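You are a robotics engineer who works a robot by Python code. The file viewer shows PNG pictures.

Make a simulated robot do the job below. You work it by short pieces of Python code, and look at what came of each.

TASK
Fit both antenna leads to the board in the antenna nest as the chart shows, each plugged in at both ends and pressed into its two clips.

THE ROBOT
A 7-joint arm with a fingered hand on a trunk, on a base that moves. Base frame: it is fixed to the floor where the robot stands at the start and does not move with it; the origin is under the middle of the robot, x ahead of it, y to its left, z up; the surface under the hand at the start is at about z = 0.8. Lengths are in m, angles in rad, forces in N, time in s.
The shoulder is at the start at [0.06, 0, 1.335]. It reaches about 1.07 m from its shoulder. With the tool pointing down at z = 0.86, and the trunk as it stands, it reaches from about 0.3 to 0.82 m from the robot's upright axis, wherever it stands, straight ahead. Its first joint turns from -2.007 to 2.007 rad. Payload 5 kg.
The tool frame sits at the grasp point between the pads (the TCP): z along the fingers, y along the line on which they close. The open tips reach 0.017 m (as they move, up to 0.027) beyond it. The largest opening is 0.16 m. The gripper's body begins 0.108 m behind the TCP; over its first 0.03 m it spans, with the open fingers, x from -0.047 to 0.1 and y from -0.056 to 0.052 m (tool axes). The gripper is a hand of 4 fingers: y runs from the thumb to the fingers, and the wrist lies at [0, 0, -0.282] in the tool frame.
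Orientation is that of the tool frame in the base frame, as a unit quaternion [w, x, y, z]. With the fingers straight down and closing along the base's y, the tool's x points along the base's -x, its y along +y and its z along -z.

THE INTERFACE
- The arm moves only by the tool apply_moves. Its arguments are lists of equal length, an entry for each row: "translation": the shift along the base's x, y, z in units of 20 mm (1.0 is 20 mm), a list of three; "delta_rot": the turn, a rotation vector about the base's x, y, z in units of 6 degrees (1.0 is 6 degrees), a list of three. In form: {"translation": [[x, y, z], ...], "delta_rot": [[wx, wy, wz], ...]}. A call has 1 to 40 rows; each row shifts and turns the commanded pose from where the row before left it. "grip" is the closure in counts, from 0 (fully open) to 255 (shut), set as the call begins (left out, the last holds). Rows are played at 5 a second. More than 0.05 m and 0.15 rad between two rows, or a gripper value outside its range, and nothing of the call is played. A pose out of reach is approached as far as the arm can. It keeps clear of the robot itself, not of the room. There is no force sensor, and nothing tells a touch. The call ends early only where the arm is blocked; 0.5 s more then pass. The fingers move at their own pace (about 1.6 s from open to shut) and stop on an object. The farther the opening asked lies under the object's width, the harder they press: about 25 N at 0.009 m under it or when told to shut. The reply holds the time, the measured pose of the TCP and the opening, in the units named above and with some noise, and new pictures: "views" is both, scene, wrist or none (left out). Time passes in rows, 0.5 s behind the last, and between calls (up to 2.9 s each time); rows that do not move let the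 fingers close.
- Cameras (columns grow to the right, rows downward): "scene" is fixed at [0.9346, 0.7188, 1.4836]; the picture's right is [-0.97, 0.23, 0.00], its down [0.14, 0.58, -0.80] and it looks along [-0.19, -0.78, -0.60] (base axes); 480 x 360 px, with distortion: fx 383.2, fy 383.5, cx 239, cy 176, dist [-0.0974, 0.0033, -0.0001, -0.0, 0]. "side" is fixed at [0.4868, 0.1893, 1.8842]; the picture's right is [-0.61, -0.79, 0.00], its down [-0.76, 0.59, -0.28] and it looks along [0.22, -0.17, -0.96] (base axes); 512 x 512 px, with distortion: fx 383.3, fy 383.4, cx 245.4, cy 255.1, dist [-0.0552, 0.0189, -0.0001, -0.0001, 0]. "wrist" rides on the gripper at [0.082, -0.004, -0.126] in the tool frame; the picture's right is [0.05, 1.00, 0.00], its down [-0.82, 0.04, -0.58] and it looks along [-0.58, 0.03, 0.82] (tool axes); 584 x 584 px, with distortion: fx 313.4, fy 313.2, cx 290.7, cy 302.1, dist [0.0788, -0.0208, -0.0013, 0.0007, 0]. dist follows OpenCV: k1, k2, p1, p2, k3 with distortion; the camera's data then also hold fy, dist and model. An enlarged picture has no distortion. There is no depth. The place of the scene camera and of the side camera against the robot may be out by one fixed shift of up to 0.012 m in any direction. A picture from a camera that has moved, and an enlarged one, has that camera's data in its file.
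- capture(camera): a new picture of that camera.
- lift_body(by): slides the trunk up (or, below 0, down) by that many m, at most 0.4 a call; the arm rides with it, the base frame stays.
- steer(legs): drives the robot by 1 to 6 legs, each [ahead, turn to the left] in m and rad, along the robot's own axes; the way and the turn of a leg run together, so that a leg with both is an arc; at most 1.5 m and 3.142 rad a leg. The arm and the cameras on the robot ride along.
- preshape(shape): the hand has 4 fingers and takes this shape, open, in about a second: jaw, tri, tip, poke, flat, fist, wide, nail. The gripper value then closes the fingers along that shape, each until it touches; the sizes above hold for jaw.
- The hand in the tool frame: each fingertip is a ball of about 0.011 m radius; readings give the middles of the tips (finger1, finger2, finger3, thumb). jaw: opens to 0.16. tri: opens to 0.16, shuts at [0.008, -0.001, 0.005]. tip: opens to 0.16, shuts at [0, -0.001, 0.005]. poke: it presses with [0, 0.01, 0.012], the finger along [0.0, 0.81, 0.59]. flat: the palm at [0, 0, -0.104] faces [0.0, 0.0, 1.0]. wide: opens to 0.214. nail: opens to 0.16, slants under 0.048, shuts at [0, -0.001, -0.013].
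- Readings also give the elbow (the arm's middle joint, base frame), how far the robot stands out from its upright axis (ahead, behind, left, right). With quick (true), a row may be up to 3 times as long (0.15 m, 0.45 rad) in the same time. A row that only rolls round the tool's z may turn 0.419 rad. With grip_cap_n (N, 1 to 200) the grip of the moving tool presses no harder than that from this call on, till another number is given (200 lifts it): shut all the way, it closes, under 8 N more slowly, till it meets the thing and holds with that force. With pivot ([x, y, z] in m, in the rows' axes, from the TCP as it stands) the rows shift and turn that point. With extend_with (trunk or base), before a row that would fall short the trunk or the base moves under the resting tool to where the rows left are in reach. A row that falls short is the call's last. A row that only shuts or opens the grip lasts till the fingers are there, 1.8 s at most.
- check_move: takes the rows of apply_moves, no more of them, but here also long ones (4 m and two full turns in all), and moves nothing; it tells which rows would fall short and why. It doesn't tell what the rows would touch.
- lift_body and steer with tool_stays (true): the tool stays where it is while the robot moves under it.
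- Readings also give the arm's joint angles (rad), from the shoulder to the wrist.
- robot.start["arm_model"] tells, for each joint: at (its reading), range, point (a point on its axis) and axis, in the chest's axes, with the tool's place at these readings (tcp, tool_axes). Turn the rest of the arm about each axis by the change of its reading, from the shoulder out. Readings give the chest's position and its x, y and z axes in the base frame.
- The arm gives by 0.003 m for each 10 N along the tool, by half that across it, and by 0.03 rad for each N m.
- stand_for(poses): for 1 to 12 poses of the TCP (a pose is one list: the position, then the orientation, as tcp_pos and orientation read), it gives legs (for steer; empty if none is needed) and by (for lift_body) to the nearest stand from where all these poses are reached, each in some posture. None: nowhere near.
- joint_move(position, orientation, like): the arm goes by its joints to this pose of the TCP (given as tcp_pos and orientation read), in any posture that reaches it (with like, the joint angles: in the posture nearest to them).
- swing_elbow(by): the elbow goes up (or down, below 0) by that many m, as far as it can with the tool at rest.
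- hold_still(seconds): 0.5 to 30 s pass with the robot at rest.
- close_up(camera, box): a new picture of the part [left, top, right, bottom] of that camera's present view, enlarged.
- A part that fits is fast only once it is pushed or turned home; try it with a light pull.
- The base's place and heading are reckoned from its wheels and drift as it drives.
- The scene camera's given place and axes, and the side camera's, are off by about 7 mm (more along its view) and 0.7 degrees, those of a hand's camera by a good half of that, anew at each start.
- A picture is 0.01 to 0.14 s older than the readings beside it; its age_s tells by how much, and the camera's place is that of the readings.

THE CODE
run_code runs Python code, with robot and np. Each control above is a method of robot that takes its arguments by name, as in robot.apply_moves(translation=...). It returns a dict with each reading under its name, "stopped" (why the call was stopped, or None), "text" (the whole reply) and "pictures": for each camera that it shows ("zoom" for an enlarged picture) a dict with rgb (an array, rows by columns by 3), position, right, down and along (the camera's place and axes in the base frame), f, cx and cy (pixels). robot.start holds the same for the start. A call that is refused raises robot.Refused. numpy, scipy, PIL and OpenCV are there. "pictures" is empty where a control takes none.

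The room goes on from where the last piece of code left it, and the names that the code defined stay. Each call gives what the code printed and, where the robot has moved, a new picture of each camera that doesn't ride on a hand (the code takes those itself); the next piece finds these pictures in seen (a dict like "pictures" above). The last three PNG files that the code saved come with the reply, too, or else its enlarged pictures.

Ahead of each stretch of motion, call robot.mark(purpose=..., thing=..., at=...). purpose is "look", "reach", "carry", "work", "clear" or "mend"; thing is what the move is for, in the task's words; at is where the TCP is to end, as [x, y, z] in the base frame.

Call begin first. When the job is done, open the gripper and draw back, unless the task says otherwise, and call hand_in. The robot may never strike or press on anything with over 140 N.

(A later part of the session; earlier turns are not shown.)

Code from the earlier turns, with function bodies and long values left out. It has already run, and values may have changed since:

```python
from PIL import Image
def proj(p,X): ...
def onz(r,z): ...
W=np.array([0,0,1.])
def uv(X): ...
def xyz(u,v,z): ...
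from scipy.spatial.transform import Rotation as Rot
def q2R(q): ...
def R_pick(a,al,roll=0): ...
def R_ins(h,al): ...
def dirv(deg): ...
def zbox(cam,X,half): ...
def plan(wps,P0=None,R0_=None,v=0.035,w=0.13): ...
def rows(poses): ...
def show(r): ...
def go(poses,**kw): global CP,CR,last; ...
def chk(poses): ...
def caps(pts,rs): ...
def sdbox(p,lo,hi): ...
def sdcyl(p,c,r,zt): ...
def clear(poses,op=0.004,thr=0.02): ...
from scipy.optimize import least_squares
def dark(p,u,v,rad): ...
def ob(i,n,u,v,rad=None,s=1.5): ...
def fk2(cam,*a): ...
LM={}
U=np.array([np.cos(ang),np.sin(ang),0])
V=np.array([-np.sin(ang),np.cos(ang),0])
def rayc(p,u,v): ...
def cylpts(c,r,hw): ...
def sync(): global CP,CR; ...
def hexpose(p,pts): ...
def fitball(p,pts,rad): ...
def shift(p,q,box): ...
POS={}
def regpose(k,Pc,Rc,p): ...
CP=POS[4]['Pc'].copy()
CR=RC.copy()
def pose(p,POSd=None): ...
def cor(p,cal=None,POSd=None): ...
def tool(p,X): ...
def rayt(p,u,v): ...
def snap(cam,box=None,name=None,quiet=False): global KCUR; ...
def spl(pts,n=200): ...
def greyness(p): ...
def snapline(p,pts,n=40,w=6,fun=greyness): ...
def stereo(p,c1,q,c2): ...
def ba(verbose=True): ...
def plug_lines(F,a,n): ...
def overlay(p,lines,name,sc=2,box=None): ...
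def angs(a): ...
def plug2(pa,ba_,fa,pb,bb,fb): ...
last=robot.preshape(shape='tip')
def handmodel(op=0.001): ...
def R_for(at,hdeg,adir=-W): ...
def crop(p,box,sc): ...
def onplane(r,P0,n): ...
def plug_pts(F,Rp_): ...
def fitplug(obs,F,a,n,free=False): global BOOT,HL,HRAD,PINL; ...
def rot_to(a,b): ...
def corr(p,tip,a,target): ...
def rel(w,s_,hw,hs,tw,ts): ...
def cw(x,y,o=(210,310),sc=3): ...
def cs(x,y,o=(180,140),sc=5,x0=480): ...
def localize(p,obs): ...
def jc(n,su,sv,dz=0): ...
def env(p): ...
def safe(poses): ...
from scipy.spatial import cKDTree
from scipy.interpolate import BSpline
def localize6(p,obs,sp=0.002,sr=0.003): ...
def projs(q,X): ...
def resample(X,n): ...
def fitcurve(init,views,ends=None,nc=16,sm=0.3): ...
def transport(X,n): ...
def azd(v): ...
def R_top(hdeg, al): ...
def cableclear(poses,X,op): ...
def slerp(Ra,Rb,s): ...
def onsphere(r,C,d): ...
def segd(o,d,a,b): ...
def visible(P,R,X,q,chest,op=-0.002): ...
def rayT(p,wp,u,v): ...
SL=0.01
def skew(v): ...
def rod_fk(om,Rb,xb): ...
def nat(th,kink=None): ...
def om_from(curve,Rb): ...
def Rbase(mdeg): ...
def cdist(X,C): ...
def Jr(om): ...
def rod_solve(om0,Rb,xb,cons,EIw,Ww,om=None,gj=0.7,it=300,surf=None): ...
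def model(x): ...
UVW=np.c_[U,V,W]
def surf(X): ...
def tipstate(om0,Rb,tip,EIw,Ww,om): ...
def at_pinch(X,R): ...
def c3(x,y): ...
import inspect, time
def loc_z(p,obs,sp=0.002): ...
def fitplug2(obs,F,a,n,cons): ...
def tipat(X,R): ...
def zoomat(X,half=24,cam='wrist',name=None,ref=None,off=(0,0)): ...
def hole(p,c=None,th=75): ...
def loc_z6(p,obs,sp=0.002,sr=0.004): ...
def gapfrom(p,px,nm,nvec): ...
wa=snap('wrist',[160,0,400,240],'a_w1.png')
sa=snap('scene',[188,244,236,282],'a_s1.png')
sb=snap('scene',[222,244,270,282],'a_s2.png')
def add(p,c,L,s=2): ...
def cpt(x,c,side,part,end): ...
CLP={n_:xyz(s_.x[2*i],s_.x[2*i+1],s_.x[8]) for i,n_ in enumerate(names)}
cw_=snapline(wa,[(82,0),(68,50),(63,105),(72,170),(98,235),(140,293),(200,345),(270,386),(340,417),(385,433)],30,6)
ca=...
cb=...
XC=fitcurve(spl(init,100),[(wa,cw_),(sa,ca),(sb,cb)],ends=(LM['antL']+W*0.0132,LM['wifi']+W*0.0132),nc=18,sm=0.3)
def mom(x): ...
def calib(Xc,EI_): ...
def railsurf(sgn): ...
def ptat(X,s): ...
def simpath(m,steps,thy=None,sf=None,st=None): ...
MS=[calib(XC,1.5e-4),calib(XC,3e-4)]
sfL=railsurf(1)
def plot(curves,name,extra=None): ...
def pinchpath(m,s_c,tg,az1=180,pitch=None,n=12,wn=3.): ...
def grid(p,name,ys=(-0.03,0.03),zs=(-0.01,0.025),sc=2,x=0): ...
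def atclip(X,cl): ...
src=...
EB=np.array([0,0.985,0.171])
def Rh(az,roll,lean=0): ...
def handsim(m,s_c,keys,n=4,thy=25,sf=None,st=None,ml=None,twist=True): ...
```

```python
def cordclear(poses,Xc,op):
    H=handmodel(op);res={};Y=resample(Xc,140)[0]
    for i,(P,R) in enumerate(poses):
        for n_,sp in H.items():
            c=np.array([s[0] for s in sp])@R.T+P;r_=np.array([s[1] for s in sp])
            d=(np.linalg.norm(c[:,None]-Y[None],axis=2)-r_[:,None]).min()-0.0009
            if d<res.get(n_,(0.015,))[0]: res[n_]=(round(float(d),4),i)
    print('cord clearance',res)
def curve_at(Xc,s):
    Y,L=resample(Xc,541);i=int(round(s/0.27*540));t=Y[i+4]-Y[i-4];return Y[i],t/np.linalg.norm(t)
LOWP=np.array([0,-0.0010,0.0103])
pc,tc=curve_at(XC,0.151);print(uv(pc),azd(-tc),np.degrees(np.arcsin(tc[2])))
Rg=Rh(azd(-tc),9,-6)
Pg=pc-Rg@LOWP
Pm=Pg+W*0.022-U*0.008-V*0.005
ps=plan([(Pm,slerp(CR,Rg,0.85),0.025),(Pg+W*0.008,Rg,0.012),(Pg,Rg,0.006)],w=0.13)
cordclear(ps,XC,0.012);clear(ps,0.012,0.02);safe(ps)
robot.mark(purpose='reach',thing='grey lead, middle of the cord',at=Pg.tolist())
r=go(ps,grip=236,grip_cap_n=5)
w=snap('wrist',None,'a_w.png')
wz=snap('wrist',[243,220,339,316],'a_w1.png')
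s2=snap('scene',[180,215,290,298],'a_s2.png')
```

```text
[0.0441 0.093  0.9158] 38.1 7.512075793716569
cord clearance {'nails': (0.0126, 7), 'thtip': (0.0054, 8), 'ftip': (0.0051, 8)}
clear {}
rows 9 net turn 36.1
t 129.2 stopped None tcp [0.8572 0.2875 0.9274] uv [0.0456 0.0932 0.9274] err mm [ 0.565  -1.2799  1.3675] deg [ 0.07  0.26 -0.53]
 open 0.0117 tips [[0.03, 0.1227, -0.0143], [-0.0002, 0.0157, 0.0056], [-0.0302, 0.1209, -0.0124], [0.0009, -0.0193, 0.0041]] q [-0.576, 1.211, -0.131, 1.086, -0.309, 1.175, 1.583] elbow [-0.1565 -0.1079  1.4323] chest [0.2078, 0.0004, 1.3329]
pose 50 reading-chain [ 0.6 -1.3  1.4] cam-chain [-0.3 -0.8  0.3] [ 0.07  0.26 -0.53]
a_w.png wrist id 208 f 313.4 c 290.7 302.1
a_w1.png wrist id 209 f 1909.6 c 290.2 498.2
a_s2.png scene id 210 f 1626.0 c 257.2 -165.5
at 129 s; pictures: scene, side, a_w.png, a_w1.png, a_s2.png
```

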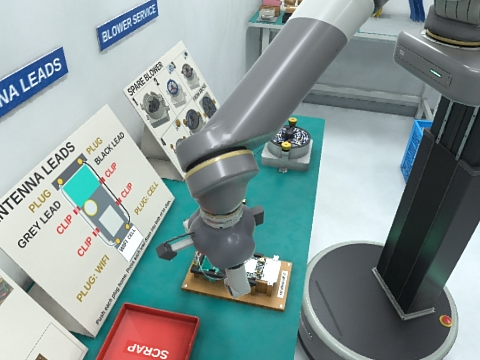

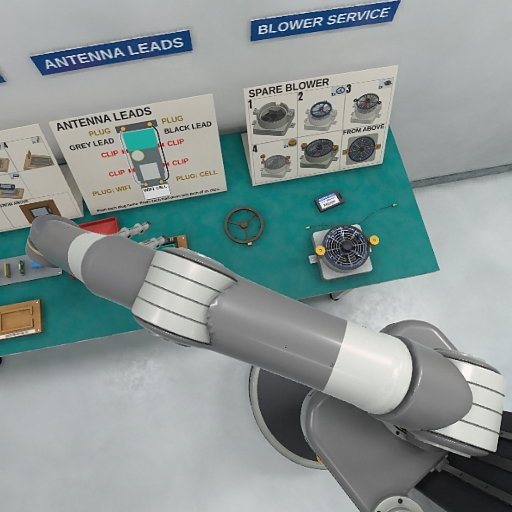

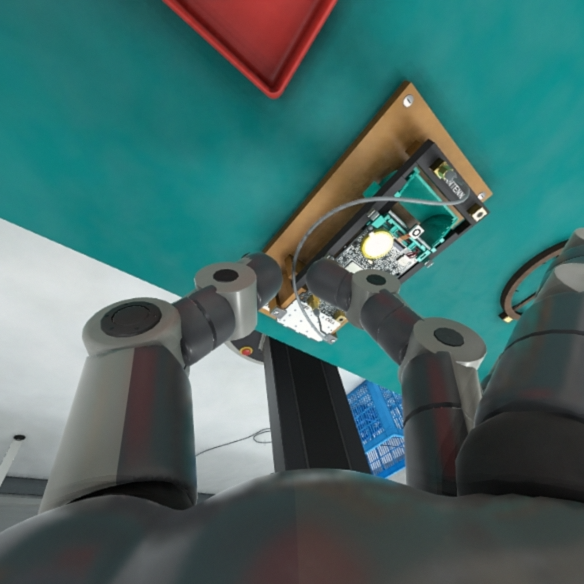

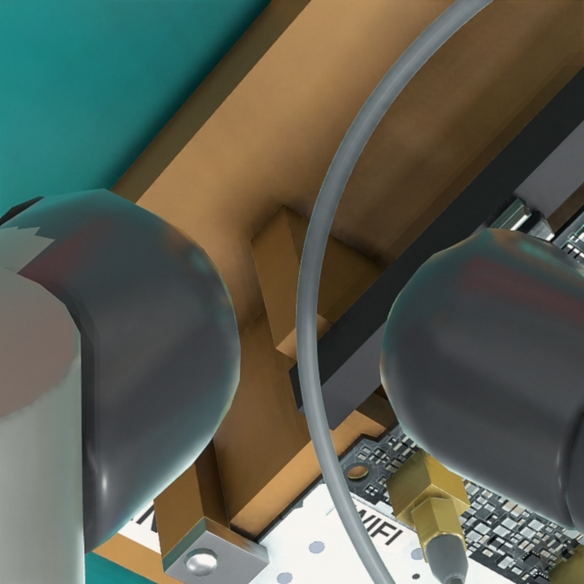

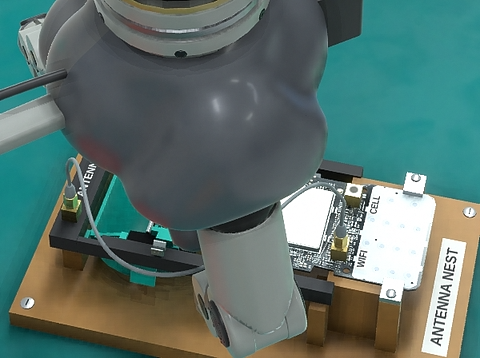

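```python
wb=snap('wrist',[280,80,510,310],'a_w2.png')
for n_ in ('sFL','sFR','antR','cam'): print(n_,proj(cor(wb),LM[n_]).round(1))
print(proj(cor(wz),LM['clampL']))
```

```text
a_w2.png wrist id 211 f 820.9 c 28.0 562.7
sFL [325.4  52.3]
sFR [511.7 294.5]
antR [509.8 342.1]
cam [352.3 385. ]
[194.8497 562.9414]
at 129 s; pictures: a_w2.png
```

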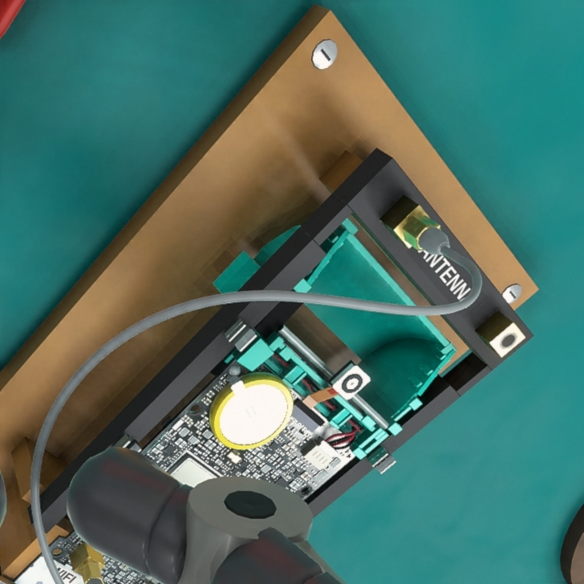

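```python
loc_z6(w,[(LM['sFL'],(325.5,55),wb,1.5),(LM['antR'],(509,341.5),wb,1),(LM['cam'],(351.5,383),wb,1.5),(LM['clampL'],(201,561),wz,3)])
c3=snapline(wb,[(50,565),(37,510),(37,460),(55,405),(100,355),(160,317),(230,298),(300,298),(380,309),(440,311)],30,5)
c4=snapline(wz,[(470,3),(400,78),(350,150),(320,225),(307,300),(310,380),(325,450),(350,520)],16,14)
XC2=fitcurve(XC,[(wa,cw_),(sa,np.array(ca)-[0,2]),(sb,np.array(cb)-[0,2]),(wb,c3),(wz,c4)],ends=(LM['antL']+W*0.0132,LM['wifi']+W*0.0132),nc=18,sm=0.3)
Yt=np.array([tool(wz,x) for x in resample(XC2,271)[0]])
i=np.argmin(np.abs(Yt[100:200,0]))+100;print(i,Yt[i-10].round(4),Yt[i].round(4),Yt[i+10].round(4))
print(fitball(wz,[(239,360),(232,300),(205,245),(232,410)],-0.012),fitball(wz,[(381,355),(392,300),(430,255),(397,415)],0.0104))
```

```text
loc [ 0.43  1.02  1.34 -0.39 -1.21 -0.89] [-0.2 -0.6 -0.2  0.   0.6  0.9 -0.2 -0.3]
curve rms mm 0.25 length 0.2718
150 [0.0104 0.0005 0.0125] [ 0.0004 -0.0006  0.0118] [-0.0096  0.0005  0.0116]
(array([-0.0221,  0.0034,  0.0159]), np.float64(4.5193259877542025e-05)) (array([0.0159, 0.007 , 0.0103]), np.float64(5.030589806894262e-05))
at 129 s; pictures: none, as the robot has not moved
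```

```python
P1=CP+CR@np.array([0,0.0002,0.0017])
r=go([(P1,CR)])
r=go([(P1,CR)],grip=254,grip_cap_n=5)
w=snap('wrist',None,'a_w.png')
wz=snap('wrist',[258,235,330,307],'a_w1.png')
```

```text
t 129.8 stopped None tcp [0.8575 0.2893 0.9265] uv [0.0451 0.095  0.9265] err mm [0.9512 1.0075 2.1061] deg [ 0.08  0.14 -0.63]
 open 0.0117 tips [[0.03, 0.1247, -0.0153], [-0.0002, 0.0157, 0.0056], [-0.0302, 0.1209, -0.0124], [0.0009, -0.0193, 0.0041]] q [-0.576, 1.215, -0.131, 1.084, -0.307, 1.173, 1.585] elbow [-0.1557 -0.1066  1.4338] chest [0.2077, 0.0002, 1.3329]
t 130.9 stopped None tcp [0.8576 0.2893 0.9266] uv [0.0451 0.095  0.9266] err mm [1.0512 1.0075 2.2061] deg [ 0.08  0.14 -0.52]
 open 0.0 tips [[0.0308, 0.1196, -0.0096], [-0.0006, 0.007, 0.0064], [-0.0303, 0.1165, -0.0057], [-0.0001, -0.0105, 0.004]] q [-0.576, 1.215, -0.131, 1.084, -0.307, 1.171, 1.585] elbow [-0.156  -0.1116  1.433 ] chest [0.2077, 0.0003, 1.3329]
pose 51 reading-chain [1.1 1.  2.2] cam-chain [ 0.2 -0.1 -0.5] [ 0.08  0.14 -0.52]
a_w.png wrist id 212 f 313.4 c 290.7 302.1
a_w1.png wrist id 213 f 2545.5 c 265.3 543.6
at 131 s; pictures: scene, side, a_w.png, a_w1.png
```

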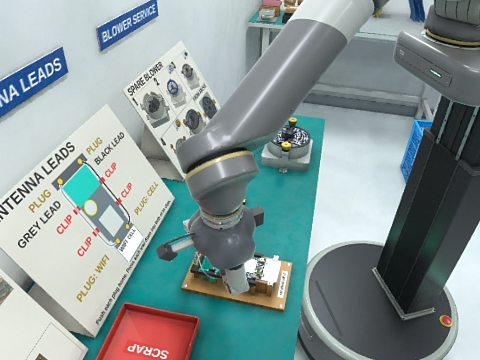

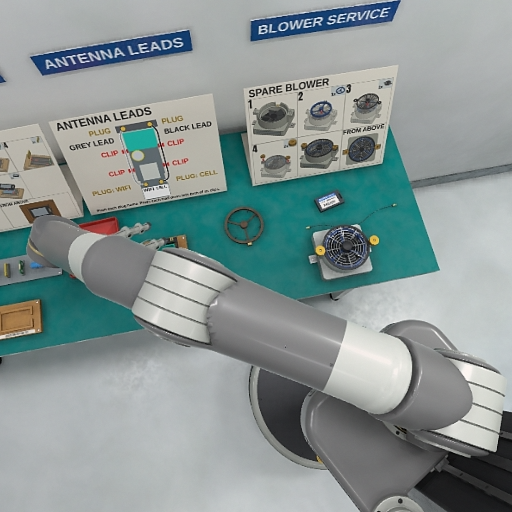

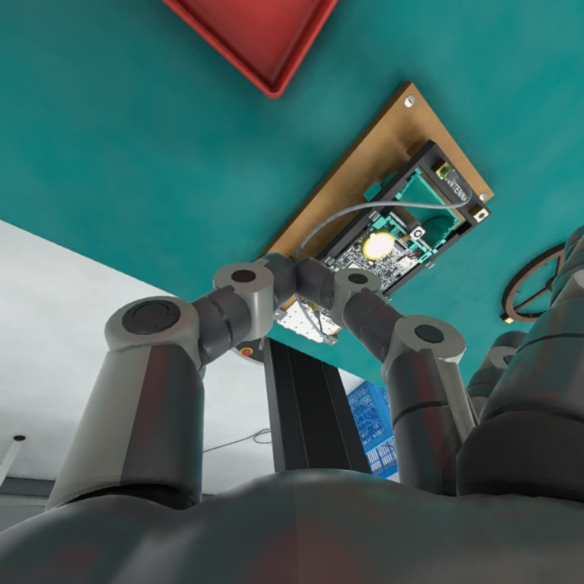

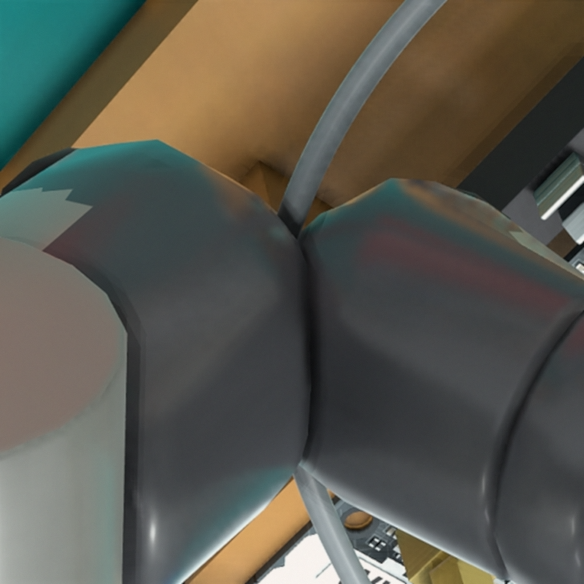

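```python
wb2=snap('wrist',[280,80,510,310],'a_w2.png')
s3=snap('scene',[180,215,290,298],'a_s2.png')
print(shift(wb,wb2,[480,320,540,365]),shift(wb,wb2,[330,360,375,405]),shift(wb,wb2,[305,35,345,75]))
Image.fromarray(np.hstack([crop(s2,[50,140,230,300],3),crop(s3,[50,140,230,300],3)])).save('a_c.png')
```

```text
a_w2.png wrist id 214 f 820.9 c 28.0 562.7
a_s2.png scene id 215 f 1626.0 c 257.2 -165.5
(np.float32(4.0), np.float32(2.5), 0.98) (np.float32(3.1), np.float32(2.8), 0.99) (np.float32(2.9), np.float32(0.7), 0.99)
at 131 s; pictures: a_w2.png, a_s2.png, a_c.png
```

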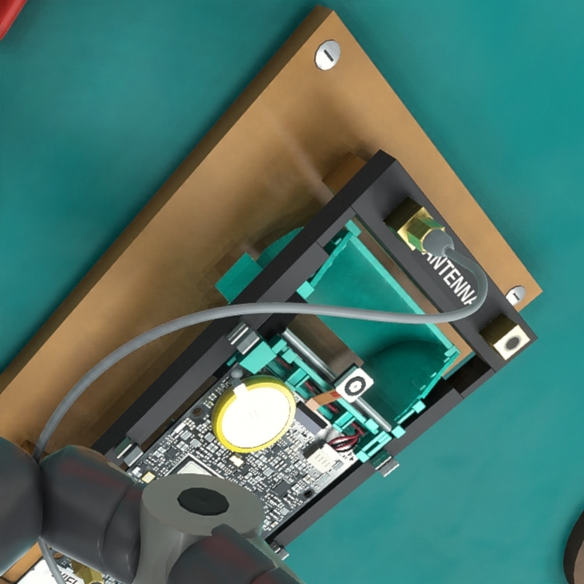

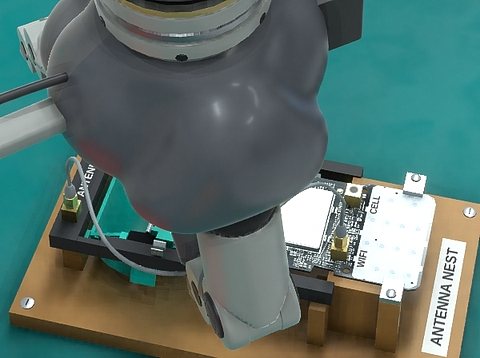

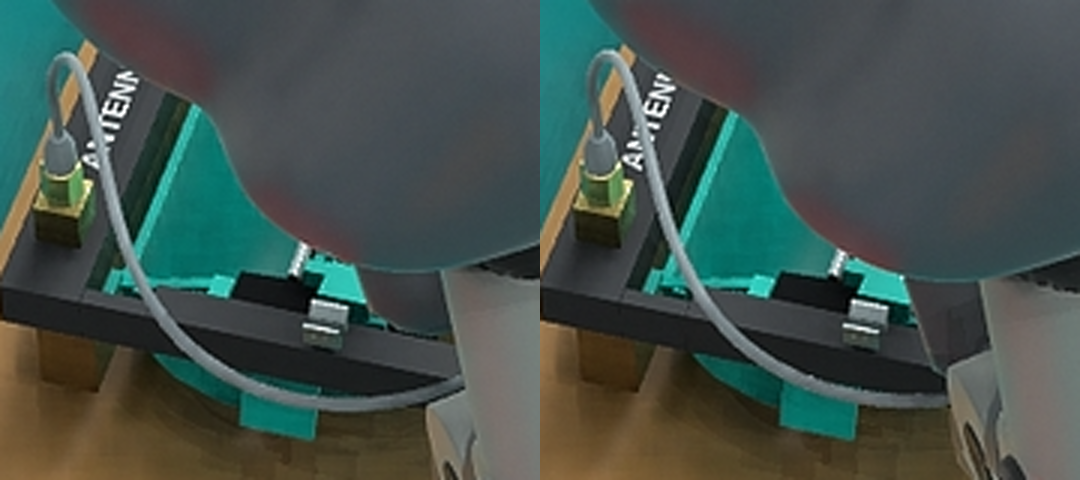

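```python
loc_z6(w,[(LM['sFL'],(328.4,55.7),wb2,1.5),(LM['antR'],(513,344),wb2,1),(LM['cam'],(354.6,385.8),wb2,1.5)])
sc1=snap('scene',[188,244,236,282],'a_s1.png');sc2=snap('scene',[222,244,270,282],'a_s2.png')
wc=snap('wrist',[280,285,340,345],'a_w1.png')
```

```text
loc [ 0.06  0.81  1.29  0.25 -0.65 -0.35] [-0.  -0.6 -0.3 -0.   0.4  0.7]
a_s1.png scene id 216 f 3548.6 c 492.4 -631.6
a_s2.png scene id 217 f 3556.8 c 174.4 -633.1
a_w1.png wrist id 218 f 3053.9 c 104.7 166.4
at 131 s; pictures: a_s1.png, a_s2.png, a_w1.png
```

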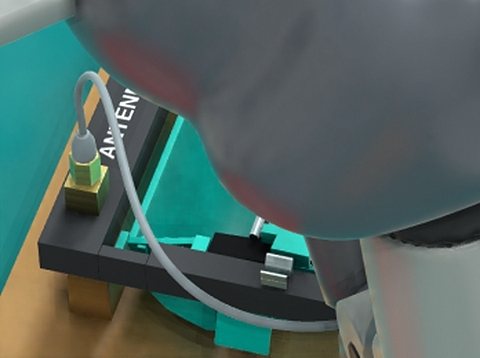

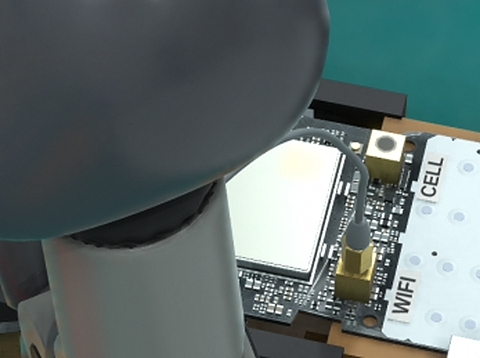

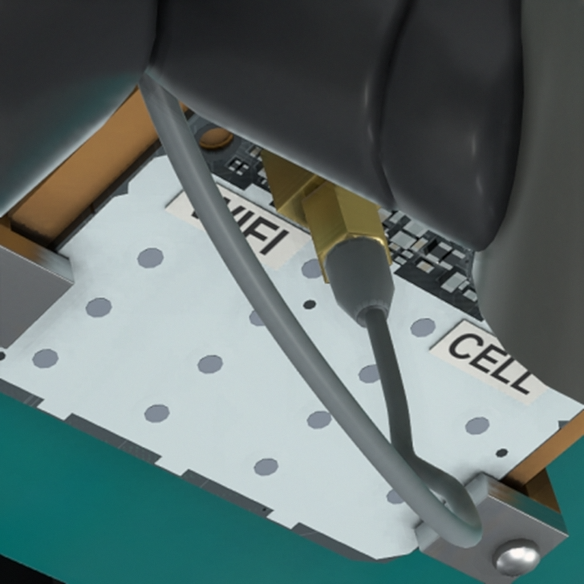

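```python
c3=snapline(wb2,[(48,435),(70,395),(110,355),(170,323),(240,309),(310,310),(380,317),(440,317)],30,5)
c4=[(427,2),(380,55),(335,122),(305,185),(293,215)]
c5=[(155,90),(182,160),(230,245),(290,335),(350,410),(420,490),(460,530),(474,525),(455,490),(415,465),(400,440),(390,385),(376,330)]
ca2=[(82,120),(80,95),(83,79),(90,74),(99,83),(108,105),(119,145),(131,192),(148,235),(175,272),(210,300),(250,318),(295,327),(330,326)]
cb2=[(290,136),(305,132),(322,134),(340,145),(354,165),(360,190),(359,215)]
XC3=fitcurve(XC2,[(sc1,np.array(ca2)-[0,2]),(sc2,np.array(cb2)-[0,2]),(wb2,c3),(wz,c4),(wc,c5)],ends=(LM['antL']+W*0.0132,LM['wifi']+W*0.0132),nc=18,sm=0.3)
Yt=np.array([tool(wz,x) for x in resample(XC3,271)[0]])
i=np.argmin(np.abs(Yt[100:200,0]))+100
for j in (-40,-30,-20,-10,0,10,20,30): print(i+j,Yt[i+j].round(4),(uv(resample(XC3,271)[0][i+j])-uv(resample(XC2,271)[0][i+j])).round(4))
```

```text
curve rms mm 0.18 length 0.2711
111 [0.0313 0.0198 0.0141] [ 0.0002 -0.001   0.0014]
121 [0.0262 0.0114 0.0121] [ 0.0004 -0.0006  0.0015]
131 [0.0189 0.0047 0.0107] [ 0.0005 -0.0001  0.0013]
141 [0.01   0.0002 0.01  ] [0.0003 0.0006 0.0007]
151 [ 0.0001 -0.0011  0.01  ] [ 0.      0.0009 -0.0001]
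161 [-0.0098  0.0003  0.0106] [ 0.0002  0.0007 -0.0007]
171 [-0.0192  0.0037  0.0116] [ 0.0006  0.0005 -0.0011]
181 [-0.0281  0.0081  0.0131] [ 0.001   0.0003 -0.0013]
at 131 s; pictures: none, as the robot has not moved
```

```python
CPT=np.array([0,-0.0011,0.0102])
def at(X,R,pt=None): return X-R@(CPT if pt is None else pt)
p0=CP+CR@CPT
R1=Rh(0,15,0)
path=spl([p0,xyz(0.036,0.066,0.908),xyz(0.030,0.045,0.893),xyz(0.028,0.0385,0.876)],8)[1:]
ps=[(at(p,slerp(CR,R1,min(1,(k+1)/6))),slerp(CR,R1,min(1,(k+1)/6))) for k,p in enumerate(path)]
clear(ps,0.0,0.015);safe(ps)
robot.mark(purpose='carry',thing='grey lead into its near clip',at=at(xyz(0.028,0.0375,0.850),R1).tolist())
r=go(ps)
w=snap('wrist',None,'a_w.png')
wz=snap('wrist',[233,180,353,300],'a_w1.png')
s2=snap('scene',[180,215,290,298],'a_s2.png')
```

```text
clear {}
rows 7 net turn 37.8
t 132.8 stopped None tcp [0.8184 0.248  0.8853] uv [0.0291 0.0404 0.8853] err mm [ 1.0895 -0.2019 -0.8371] deg [ 0.    0.11 -0.45]
 open 0.0 tips [[0.0307, 0.0998, 0.0029], [-0.0006, 0.007, 0.0064], [-0.0297, 0.0995, 0.0017], [-0.0001, -0.0105, 0.004]] q [-0.653, 1.229, -0.264, 1.223, -0.155, 1.093, 2.189] elbow [-0.1751 -0.0981  1.4224] chest [0.2085, 0.0014, 1.3302]
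pose 52 reading-chain [ 1.1 -0.2 -0.8] cam-chain [-0.6 -0.   0. ] [ 0.    0.11 -0.45]
a_w.png wrist id 219 f 313.4 c 290.7 302.1
a_w1.png wrist id 220 f 1530.0 c 280.9 591.4
a_s2.png scene id 221 f 1626.0 c 257.2 -165.5
at 133 s; pictures: scene, side, a_w.png, a_w1.png, a_s2.png
```

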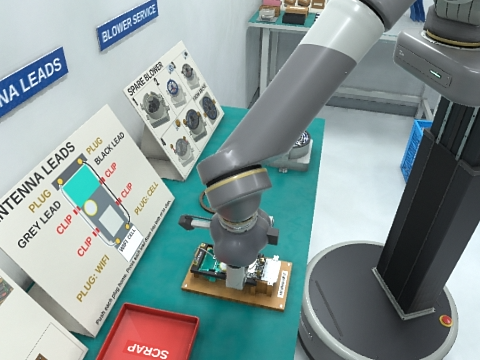

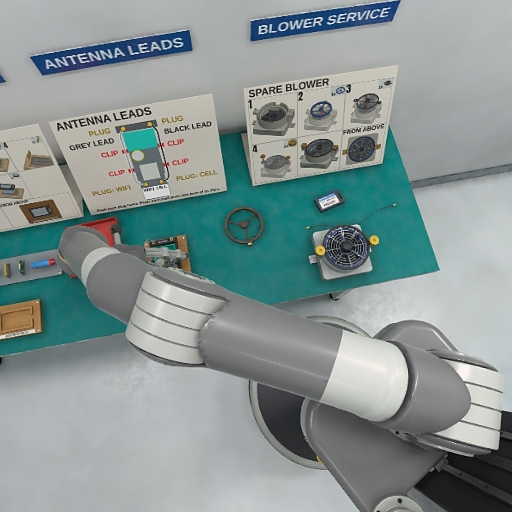

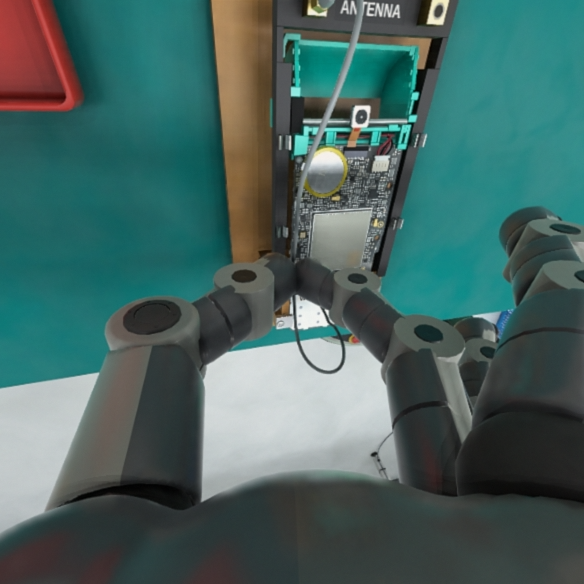

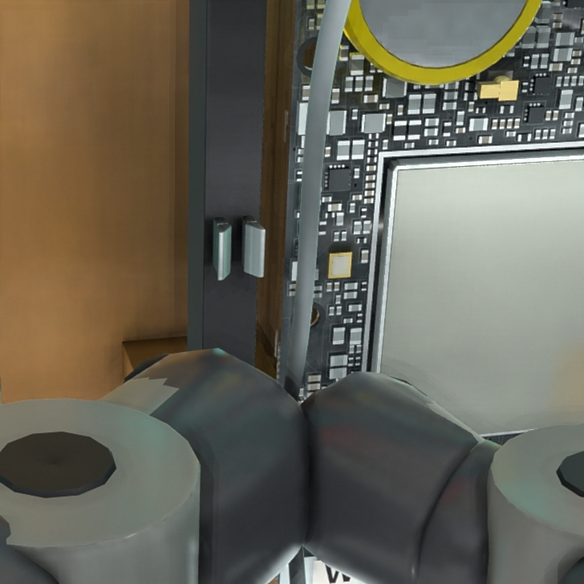

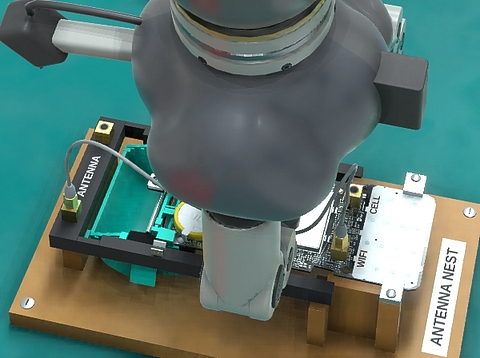

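```python
d2=snap('side',[135,230,205,300],'a_d.png')
wa2=snap('wrist',[250,0,460,210],'a_w1.png')
sc1=snap('scene',[188,235,276,301],'a_s1.png')
```

```text
a_d.png side id 222 f 2782.2 c 805.3 183.8
a_w1.png wrist id 223 f 892.1 c 114.9 815.9
a_s1.png scene id 224 f 2037.8 c 277.7 -314.3
at 133 s; pictures: a_d.png, a_w1.png, a_s1.png
```

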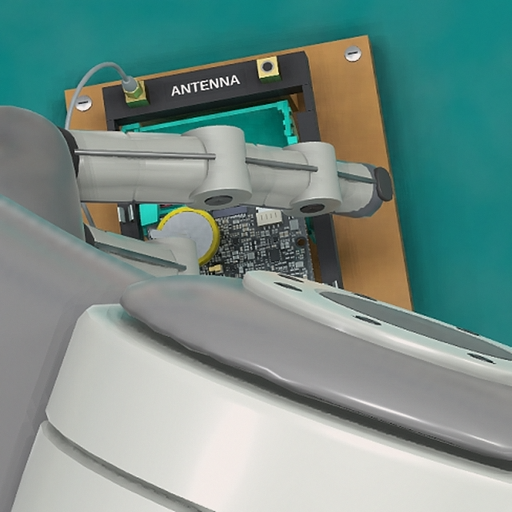

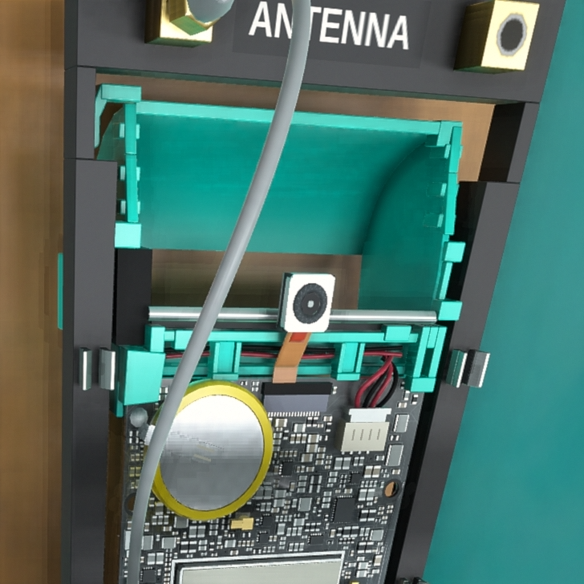

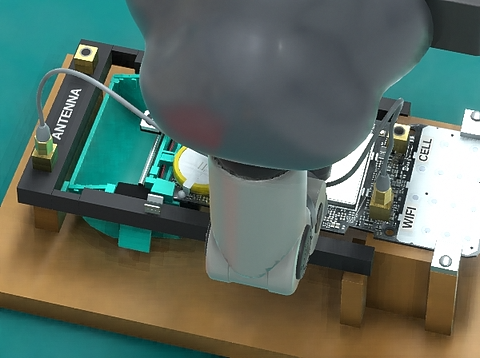

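```python
wc=snap('wrist',[265,280,365,380],'a_w2.png')
sc2=snap('scene',[232,244,280,282],'a_s2.png')
```

```text
a_w2.png wrist id 225 f 1835.7 c 150.7 129.1
a_s2.png scene id 226 f 3556.8 c 80.6 -633.1
at 133 s; pictures: a_w2.png, a_s2.png
```

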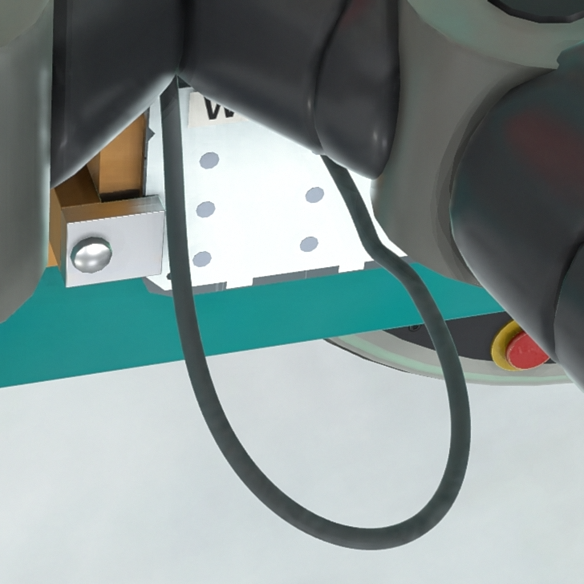

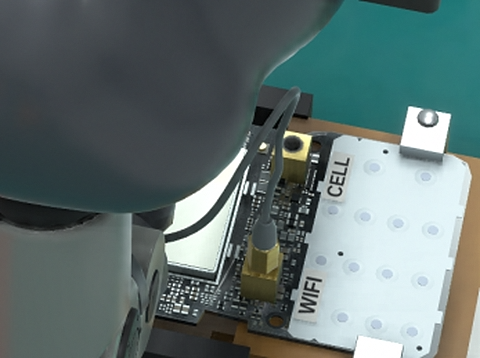

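```python
def lipc(cl,side,end): return CLP[cl]+U*end*0.00293+V*side*0.00244+W*0.00425
loc_z6(w,[(LM['antR'],(511,35),wa2,1.5),(LM['cam'],(310,302),wa2,2),(LM['clampL'],(91,254),wc,3),(lipc('L2',1,1),(219,226),wz,2),(lipc('L2',1,-1),(220,277),wz,2),(lipc('L2',-1,1),(263,225),wz,2),(lipc('L2',-1,-1),(262,276),wz,2)])
v1=[(wa2,[(300,5),(296,60),(284,115),(262,180),(237,245),(210,315),(183,378),(160,430),(145,485),(136,540),(133,580)]),
(wz,[(337,3),(324,70),(315,150),(309,230),(303,310),(294,385)]),
(wc,[(169,90),(174,170),(180,260),(192,350),(216,430),(260,490),(320,530),(380,539),(430,518),(455,475),(460,420),(448,350),(425,300),(400,268),(378,250),(360,215),(335,170)]),
(sc1,np.array([(41,120),(39,100),(42,82),(52,73),(70,72),(100,85),(130,106),(155,125)])-[0,1]),
(sc2,np.array([(170,237),(195,228),(220,200),(245,162),(270,125),(288,100),(296,93),(291,110),(281,135),(277,165),(270,195),(266,215)])-[0,2]),
(d2,[(122,73),(108,65),(92,72),(78,92),(70,120),(86,212),(91,226)])]
Pw,Rw=pose(wz);pp=Pw+Rw@CPT
init=[LM['antL']+W*0.0132,xyz(0.129,0.029,0.89),xyz(0.115,0.032,0.905),xyz(0.09,0.036,0.9),xyz(0.06,0.038,0.883),pp,xyz(0.008,0.037,0.89),xyz(-0.003,0.03,0.912),xyz(-0.003,0.018,0.905),xyz(0,0.018,0.885),LM['wifi']+W*0.0132]
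def fitcurve2(init,views,ends,thru=None,nc=20,sm=0.5,L0=0.27):
    kn=np.r_[[0]*3,np.linspace(0,1,nc-2),[1]*3]
    Bm=BSpline.design_matrix(np.linspace(0,1-1e-9,400),kn,3).toarray()
    C0=np.linalg.lstsq(Bm,resample(np.array(init),400)[0],rcond=None)[0]
    qs=[(cor(p),np.array(c,float)) for p,c in views]
    def f(x):
        X=Bm@x.reshape(-1,3);res=[]
        for q,c in qs:
            y=projs(q,X);_,ix=cKDTree(y).query(c);ix=np.clip(ix,1,398);t=y[ix+1]-y[ix-1];t/=np.linalg.norm(t,axis=1)[:,None]
            d=c-y[ix];dist=np.linalg.norm(X[ix]-q['position'],axis=1)
            res+=list((d[:,0]*t[:,1]-d[:,1]*t[:,0])*dist/q['f']/(0.0002 if q['cam']=='wrist' else 0.0005))
        for i,e in zip((0,-1),ends):
            if e is not None: res+=list((X[i]-e)/0.0003)
        for s,P_,sg in (thru or []): res+=list((X[int(round(s/L0*399))]-P_)/sg)
        Y=X[::7];sl=np.linalg.norm(np.diff(Y,axis=0),axis=1);res+=list((sl-L0*7/399)/0.0002);res+=list(np.ravel(np.diff(Y,3,axis=0))/0.001/sm*2)
        return np.array(res)
    s=least_squares(f,C0.ravel(),x_scale=0.001,max_nfev=50);X=Bm@s.x.reshape(-1,3)
    n=sum(len(c) for _,c in qs);print('curve rms',round(np.sqrt((s.fun[:n]**2).mean()),2),'length',round(resample(X,2)[1],4));return X
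ENDS=(LM['antL']+W*0.0132,LM['wifi']+W*0.0132)
XC4=fitcurve2(spl(init,100),v1,ENDS,[(0.151,pp,0.002)])
Y=resample(XC4,28)[0]
for i,y in enumerate(Y): print(i*10,(uv(y)*1000).round(1),(tool(wz,y)*1000).round(1))
plot([Y],'p1.png')
```

```text
loc [-0.38  0.34  1.5  -2.43 -2.99  0.15] [ 0.2 -0.4  0.2  0.4 -0.2 -0.9  1.1  1.5  0.  -0.3 -0.5  0.8 -0.9 -1.2]
curve rms 0.64 length 0.2708
0 [131.1  27.2 867. ] [103.5   6.8  23.4]
10 [131.6  27.4 877. ] [104.    9.2  13.6]
20 [130.6  28.2 887. ] [103.1  10.9   3.8]
30 [127.9  29.7 896.5] [100.3  12.   -5.7]
40 [122.9  32.1 904.8] [ 95.3  11.8 -14.4]
50 [115.6  35.4 910.7] [ 88.1  10.2 -21. ]
60 [106.6  39.1 913.1] [ 79.1   7.3 -24.3]
70 [ 97.3  42.2 911.8] [ 69.7   4.1 -23.9]
80 [ 88.4  43.9 907.5] [ 60.8   1.3 -20.2]
90 [ 80.3  44.  901.6] [ 52.7  -0.3 -14.5]
100 [ 72.5  43.  895.4] [44.9 -0.8 -8.3]
110 [ 64.4  41.5 889.6] [36.8 -0.9 -2.4]
120 [ 56.   40.  884.5] [28.3 -0.7  3. ]
130 [ 46.9  38.9 880.3] [19.3 -0.7  7.3]
140 [ 37.3  38.5 877.5] [ 9.7 -0.9 10.1]
150 [ 27.3  38.4 877.6] [-0.3 -0.8 10. ]
160 [ 18.   38.6 881.1] [-9.6 -0.   6.6]
170 [ 11.   39.4 888.1] [-16.6   1.1  -0.4]
180 [  6.7  41.1 897. ] [-20.9   1.8  -9.4]
190 [  3.6  42.  906.4] [-24.    3.3 -18.8]
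200 [ -0.3  38.9 915. ] [-27.8   8.6 -26.3]
210 [ -4.3  31.  918.7] [-31.8  17.2 -27.8]
220 [ -6.1  22.2 914.8] [-33.5  24.7 -21.7]
230 [ -4.9  16.9 906.5] [-32.4  27.7 -12.4]
240 [ -3.   15.6 896.8] [-30.4  26.3  -2.7]
250 [ -2.   16.9 886.9] [-29.5  22.6   6.6]
260 [ -1.1  18.  877. ] [-28.7  18.9  15.9]
270 [ -0.1  17.9 867. ] [-27.7  16.3  25.5]
at 133 s; pictures: p1.png
```

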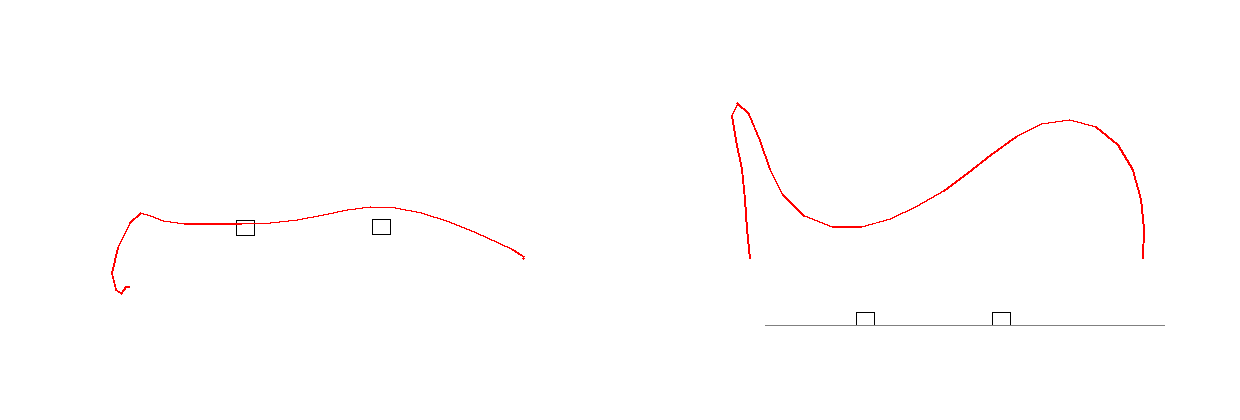

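```python
def Rh2(az,roll,lean): return R_pick(dirv(az),lean)@Rot.from_rotvec([-np.radians(roll),0,0]).as_matrix()
print((UVW.T@Rh2(0,20,0)).round(2))
TB=np.array([0,-0.0107,0.0038]);FB=np.array([0,0.0075,0.0068])
def tipgeo(P,R,gap=0.):
    tb=TB-[0,gap/2,0];fb=FB+[0,gap/2,0]
    fn=[uv(P+R@(fb+[x,dy,dz])) for x in(-0.006,0.006) for dy,dz in((-0.0015,0.0118),(-0.003,0.010),(0.006,0.0085))]
    tn=[uv(P+R@(tb+[x,-0.003,0.0152])) for x in(-0.006,0.006)]
    return uv(P+R@tb),uv(P+R@fb),min(fn,key=lambda a:a[2]),min(tn,key=lambda a:a[2])
def report(P,R,cl,gap=0.):
    c=uv(CLP[cl]);t,f_,fn,tn=tipgeo(P,R,gap)
    def box(p,lo,hi): return np.linalg.norm(np.maximum(np.maximum(np.array(lo)-p,p-np.array(hi)),0))
    rl=([0.005,c[1]-0.0036,0.83],[0.138,c[1]+0.0036,c[2]]);cb=(c+[-0.003,-0.0027,0],c+[0.003,0.0027,0.0044])
    print(' thumb-rail %.1f thumb-clip %.1f finger-rail %.1f finger-clip %.1f | finger ctr %s nail %s thumbnail %s'%((box(t,*rl)-0.0122)*1e3,(box(t,*cb)-0.0122)*1e3,(box(f_,*rl)-0.0104)*1e3,(box(f_,*cb)-0.0104)*1e3,((f_-c)*1e3).round(1),((fn-c)*1e3).round(1),((tn-c)*1e3).round(1)))
Yt=np.array([tool(wz,y) for y in resample(XC4,271)[0]]);Yt+=CPT-Yt[np.argmin(np.abs(Yt[120:170,0]))+120]
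for roll,lean in ((20,-20),(25,-30),(30,-25),(30,-30),(35,-25),(25,-38)):
    R=Rh2(0,roll,lean)
    Z_=np.array([UVW.T@R@(y-CPT) for y in Yt[115:152]]);k=np.argmin(Z_[:,2])
    d_=min(Z_[k,0],0.014);k=np.argmin(np.abs(Z_[:,0]-d_))
    pin=CLP['L2']+W*0.0012-UVW@Z_[k]
    print(roll,lean,'pinch rel',((uv(pin)-uv(CLP['L2']))*1e3).round(1),'lowest',(Z_[np.argmin(Z_[:,2])]*1e3).round(1));report(at(pin,R),R,'L2')
R=Rh2(0,28,-28);chk(plan([(at(CLP['L2']+W*0.009-U*0.013,R),R)]))
```

```text
[[ 1.   -0.   -0.  ]
 [-0.   -0.94 -0.34]
 [ 0.    0.34 -0.94]]
20 -20 pinch rel [-14.3  -0.4   5.4] lowest [18.3  0.7 -4.3]
 thumb-rail -1.5 thumb-clip 1.4 finger-rail 1.3 finger-clip 1.9 | finger ctr [-12.2  -7.3  11.1] nail [-10.5 -10.   -1.8] thumbnail [-13.    8.4  -8.5]
25 -30 pinch rel [-14.3  -0.6   8.1] lowest [32.9  4.  -8.9]
 thumb-rail -0.2 thumb-clip 2.0 finger-rail 3.9 finger-clip 2.7 | finger ctr [-11.   -6.9  13.9] nail [-11.4 -10.6   1.1] thumbnail [-15.8   7.1  -6.5]
30 -25 pinch rel [-13.9  -0.6   6.7] lowest [27.6  3.2 -6.5]
 thumb-rail -1.8 thumb-clip 1.5 finger-rail 3.1 finger-clip 1.9 | finger ctr [-10.8  -6.3  13.2] nail [-10.  -10.9   0.8] thumbnail [-14.3   5.9  -8.5]
30 -30 pinch rel [-14.3  -0.7   8.1] lowest [32.7  4.8 -9.2]
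 thumb-rail -0.8 thumb-clip 2.1 finger-rail 4.3 finger-clip 2.7 | finger ctr [-10.7  -6.4  14.4] nail [-11.  -11.    1.9] thumbnail [-16.1   5.8  -6.9]
35 -25 pinch rel [-13.8  -0.6   6.7] lowest [29.4  4.3 -6.8]
 thumb-rail -2.4 thumb-clip 1.6 finger-rail 3.5 finger-clip 2.0 | finger ctr [-10.6  -5.7  13.7] nail [ -9.6 -11.3   1.6] thumbnail [-14.5   4.6  -8.9]
25 -38 pinch rel [-14.2  -0.7  10.3] lowest [ 31.3   4.  -13.4]
 thumb-rail 1.5 thumb-clip 2.6 finger-rail 5.6 finger-clip 3.5 | finger ctr [-10.   -7.   15.6] nail [-12.3 -10.7   3. ] thumbnail [-17.6   7.   -3.8]
would fall short: row 5 (row 5: the arm is stretched; short by 0.005 m and 0.105 rad; the last pose is in reach with the trunk moved by -0.2 m; with extend_with the robot looks for a place from which the rows are in reach)
fingertips at the last pose, as now bent (base frame): [[0.822, 0.146, 0.889], [0.816, 0.24, 0.861], [0.775, 0.171, 0.917], [0.82, 0.255, 0.855]]
at 133 s; pictures: scene, side
```

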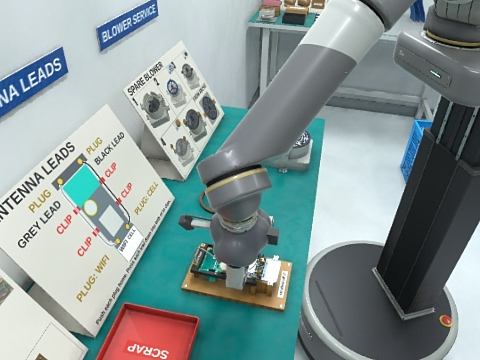

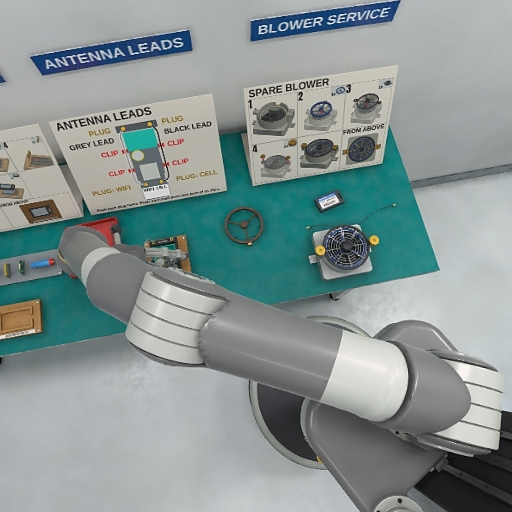

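```python
def pl(P,R):
    q=Rot.from_matrix(R).as_quat();return list(P)+[q[3],q[0],q[1],q[2]]
Ra=Rh2(0,27,-30);Rb_=Rh2(0,55,-15)
A=[pl(at(CLP['L2']+W*0.008-U*0.014,Ra),Ra),pl(at(CLP['L2']+W*0.003,Rb_),Rb_),pl(at(CLP['L1']+W*0.003,Rb_),Rb_),pl(at(CLP['L1']+W*0.008-U*0.014,Ra),Ra)]
for S in (A[:1],A[1:2],A[2:3],A[3:],A):
    print(robot.stand_for(poses=S)['text'])
print(last['text'])
```

```text
legs: [[0.0, 0.321], [0.2372, 0.0], [0.0, -0.321]]
by: 0.0
legs: [[0.0, 0.785], [0.3182, 0.0], [0.0, -0.785]]
by: 0.0
legs: [[0.0, 0.588], [0.2704, 0.0], [0.0, -0.588]]
by: -0.1
legs: [[0.0, 0.321], [0.2372, 0.0], [0.0, -0.321]]
by: 0.0
legs: [[0.0, 0.588], [0.2704, 0.0], [0.0, -0.588]]
by: -0.1
time: 132.8
tcp_pos: [0.8184, 0.248, 0.8853]
orientation: [0.127, 0.963, -0.236, -0.032]
opening: 0.0
shape: tip
fingertips: [[0.0307, 0.0998, 0.0029], [-0.0006, 0.007, 0.0064], [-0.0297, 0.0995, 0.0017], [-0.0001, -0.0105, 0.004]]
joint angles: [-0.653, 1.229, -0.264, 1.223, -0.155, 1.093, 2.189]
elbow: [0.5736, 0.2177, 1.4224]
joints allow a turn about the tool's z of: [1.571, -5.585]
trunk travel left (down, up): [-0.942, 0.048]
robot x, y, heading: [0.2077, 0.0026, -0.002]
stands out: [0.727, 0.302, 0.375, 0.345]
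chest position: [0.2085, 0.0014, 1.3302]
chest axes: [[1.0, -0.0041, 0.0], [0.0041, 1.0, -0.0001], [0.0, 0.0001, 1.0]]
at 133 s; pictures: scene, side
```

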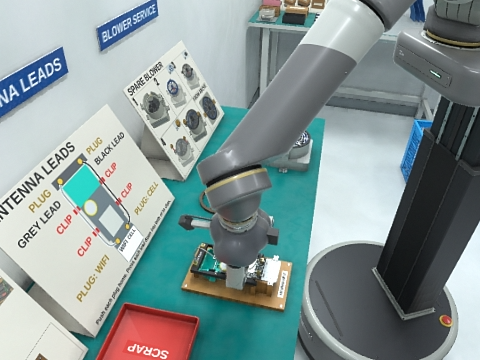

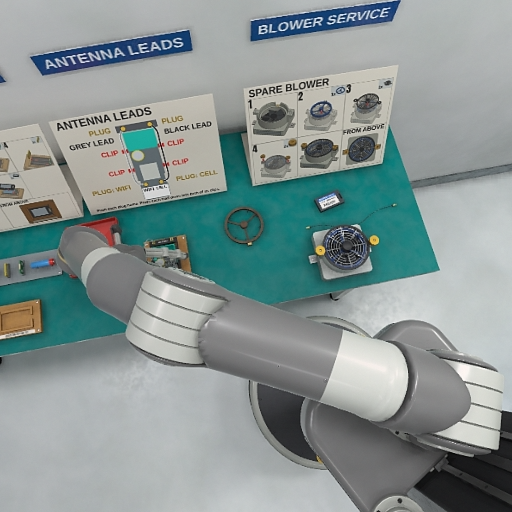

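```python
print('base uv',uv(np.array([0.2077,0.0026,0])),'V heading',np.arctan2(V[1],V[0]))
CPb,CRb=CP.copy(),CR.copy();rb=(np.array(last['tcp_pos']),q2R(last['orientation']))
robot.mark(purpose='carry',thing='grey lead into its near clip (base moves under the resting tool)',at=CP.tolist())
last=robot.steer(legs=[[0.0,1.13],[0.22,0.0],[0.0,-1.13]],tool_stays=True)
print(last['text'])
w=snap('wrist',None,'a_w.png')
```

```text
base uv [-0.4028 -0.4563  0.    ] V heading 1.0978201381136878
time: 156.3
tcp_pos: [0.8239, 0.2388, 0.8871]
orientation: [0.125, 0.962, -0.242, -0.029]
opening: 0.0
shape: tip
fingertips: [[0.0307, 0.0998, 0.0029], [-0.0006, 0.007, 0.0064], [-0.0297, 0.0995, 0.0017], [-0.0001, -0.0105, 0.004]]
joint angles: [-0.499, 0.997, -0.311, 1.868, 0.014, 0.564, 2.058]
elbow: [0.682, 0.3447, 1.5116]
trunk travel left (down, up): [-0.941, 0.049]
robot x, y, heading: [0.3086, 0.1957, -0.017]
stands out: [0.632, 0.302, 0.345, 0.345]
chest position: [0.3099, 0.1959, 1.3319]
chest axes: [[0.9999, -0.0171, -0.0001], [0.0171, 0.9999, -0.0002], [0.0002, 0.0002, 1.0]]
pose 53 reading-chain [ 6.6 -9.4  1. ] cam-chain [ 3.2 -8.7  0.9] [ 0.11 -0.36 -1.11]
a_w.png wrist id 227 f 313.4 c 290.7 302.1
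at 156 s; pictures: scene, side, a_w.png
```

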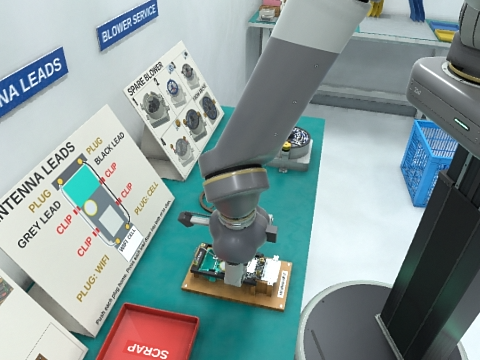

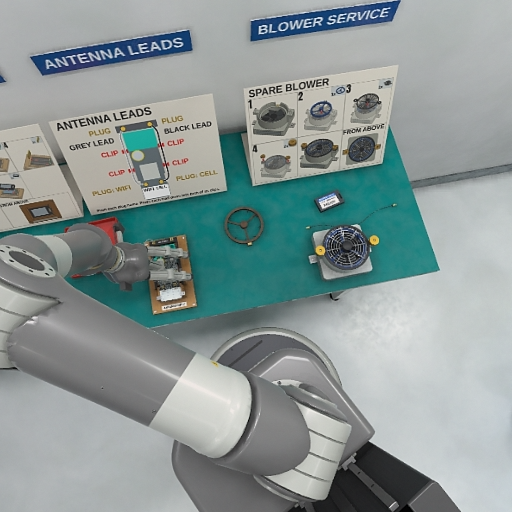

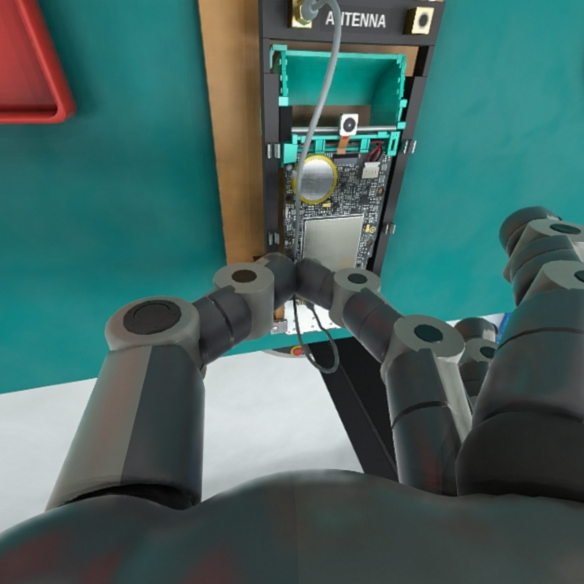

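```python
sync();k=w['k'];POS[k].update(Pc=CP.copy(),Rc=CR.copy(),P=CP.copy(),R=CR.copy(),d=np.zeros(6))
wa2=snap('wrist',[240,0,450,210],'a_w1.png')
wz=snap('wrist',[250,215,410,375],'a_w2.png')
for n_ in ('antR','cam'): print(n_,proj(cor(wa2),LM[n_]).round(1))
for n_ in ('clampL','ring'): print(n_,proj(cor(wz),LM[n_]).round(1))
print([proj(cor(wz),lipc('L2',a_,b_)).round() for a_ in (1,-1) for b_ in (1,-1)])
```

```text
a_w1.png wrist id 228 f 890.4 c 142.7 814.4
a_w2.png wrist id 229 f 1150.5 c 150.1 317.3
antR [485.5 111.4]
cam [297.2 368.1]
clampL [ 90.1 440.8]
ring [438.6  91.6]
[array([ 71., 112.]), array([ 72., 145.]), array([102., 109.]), array([101., 143.])]
at 156 s; pictures: a_w1.png, a_w2.png
```

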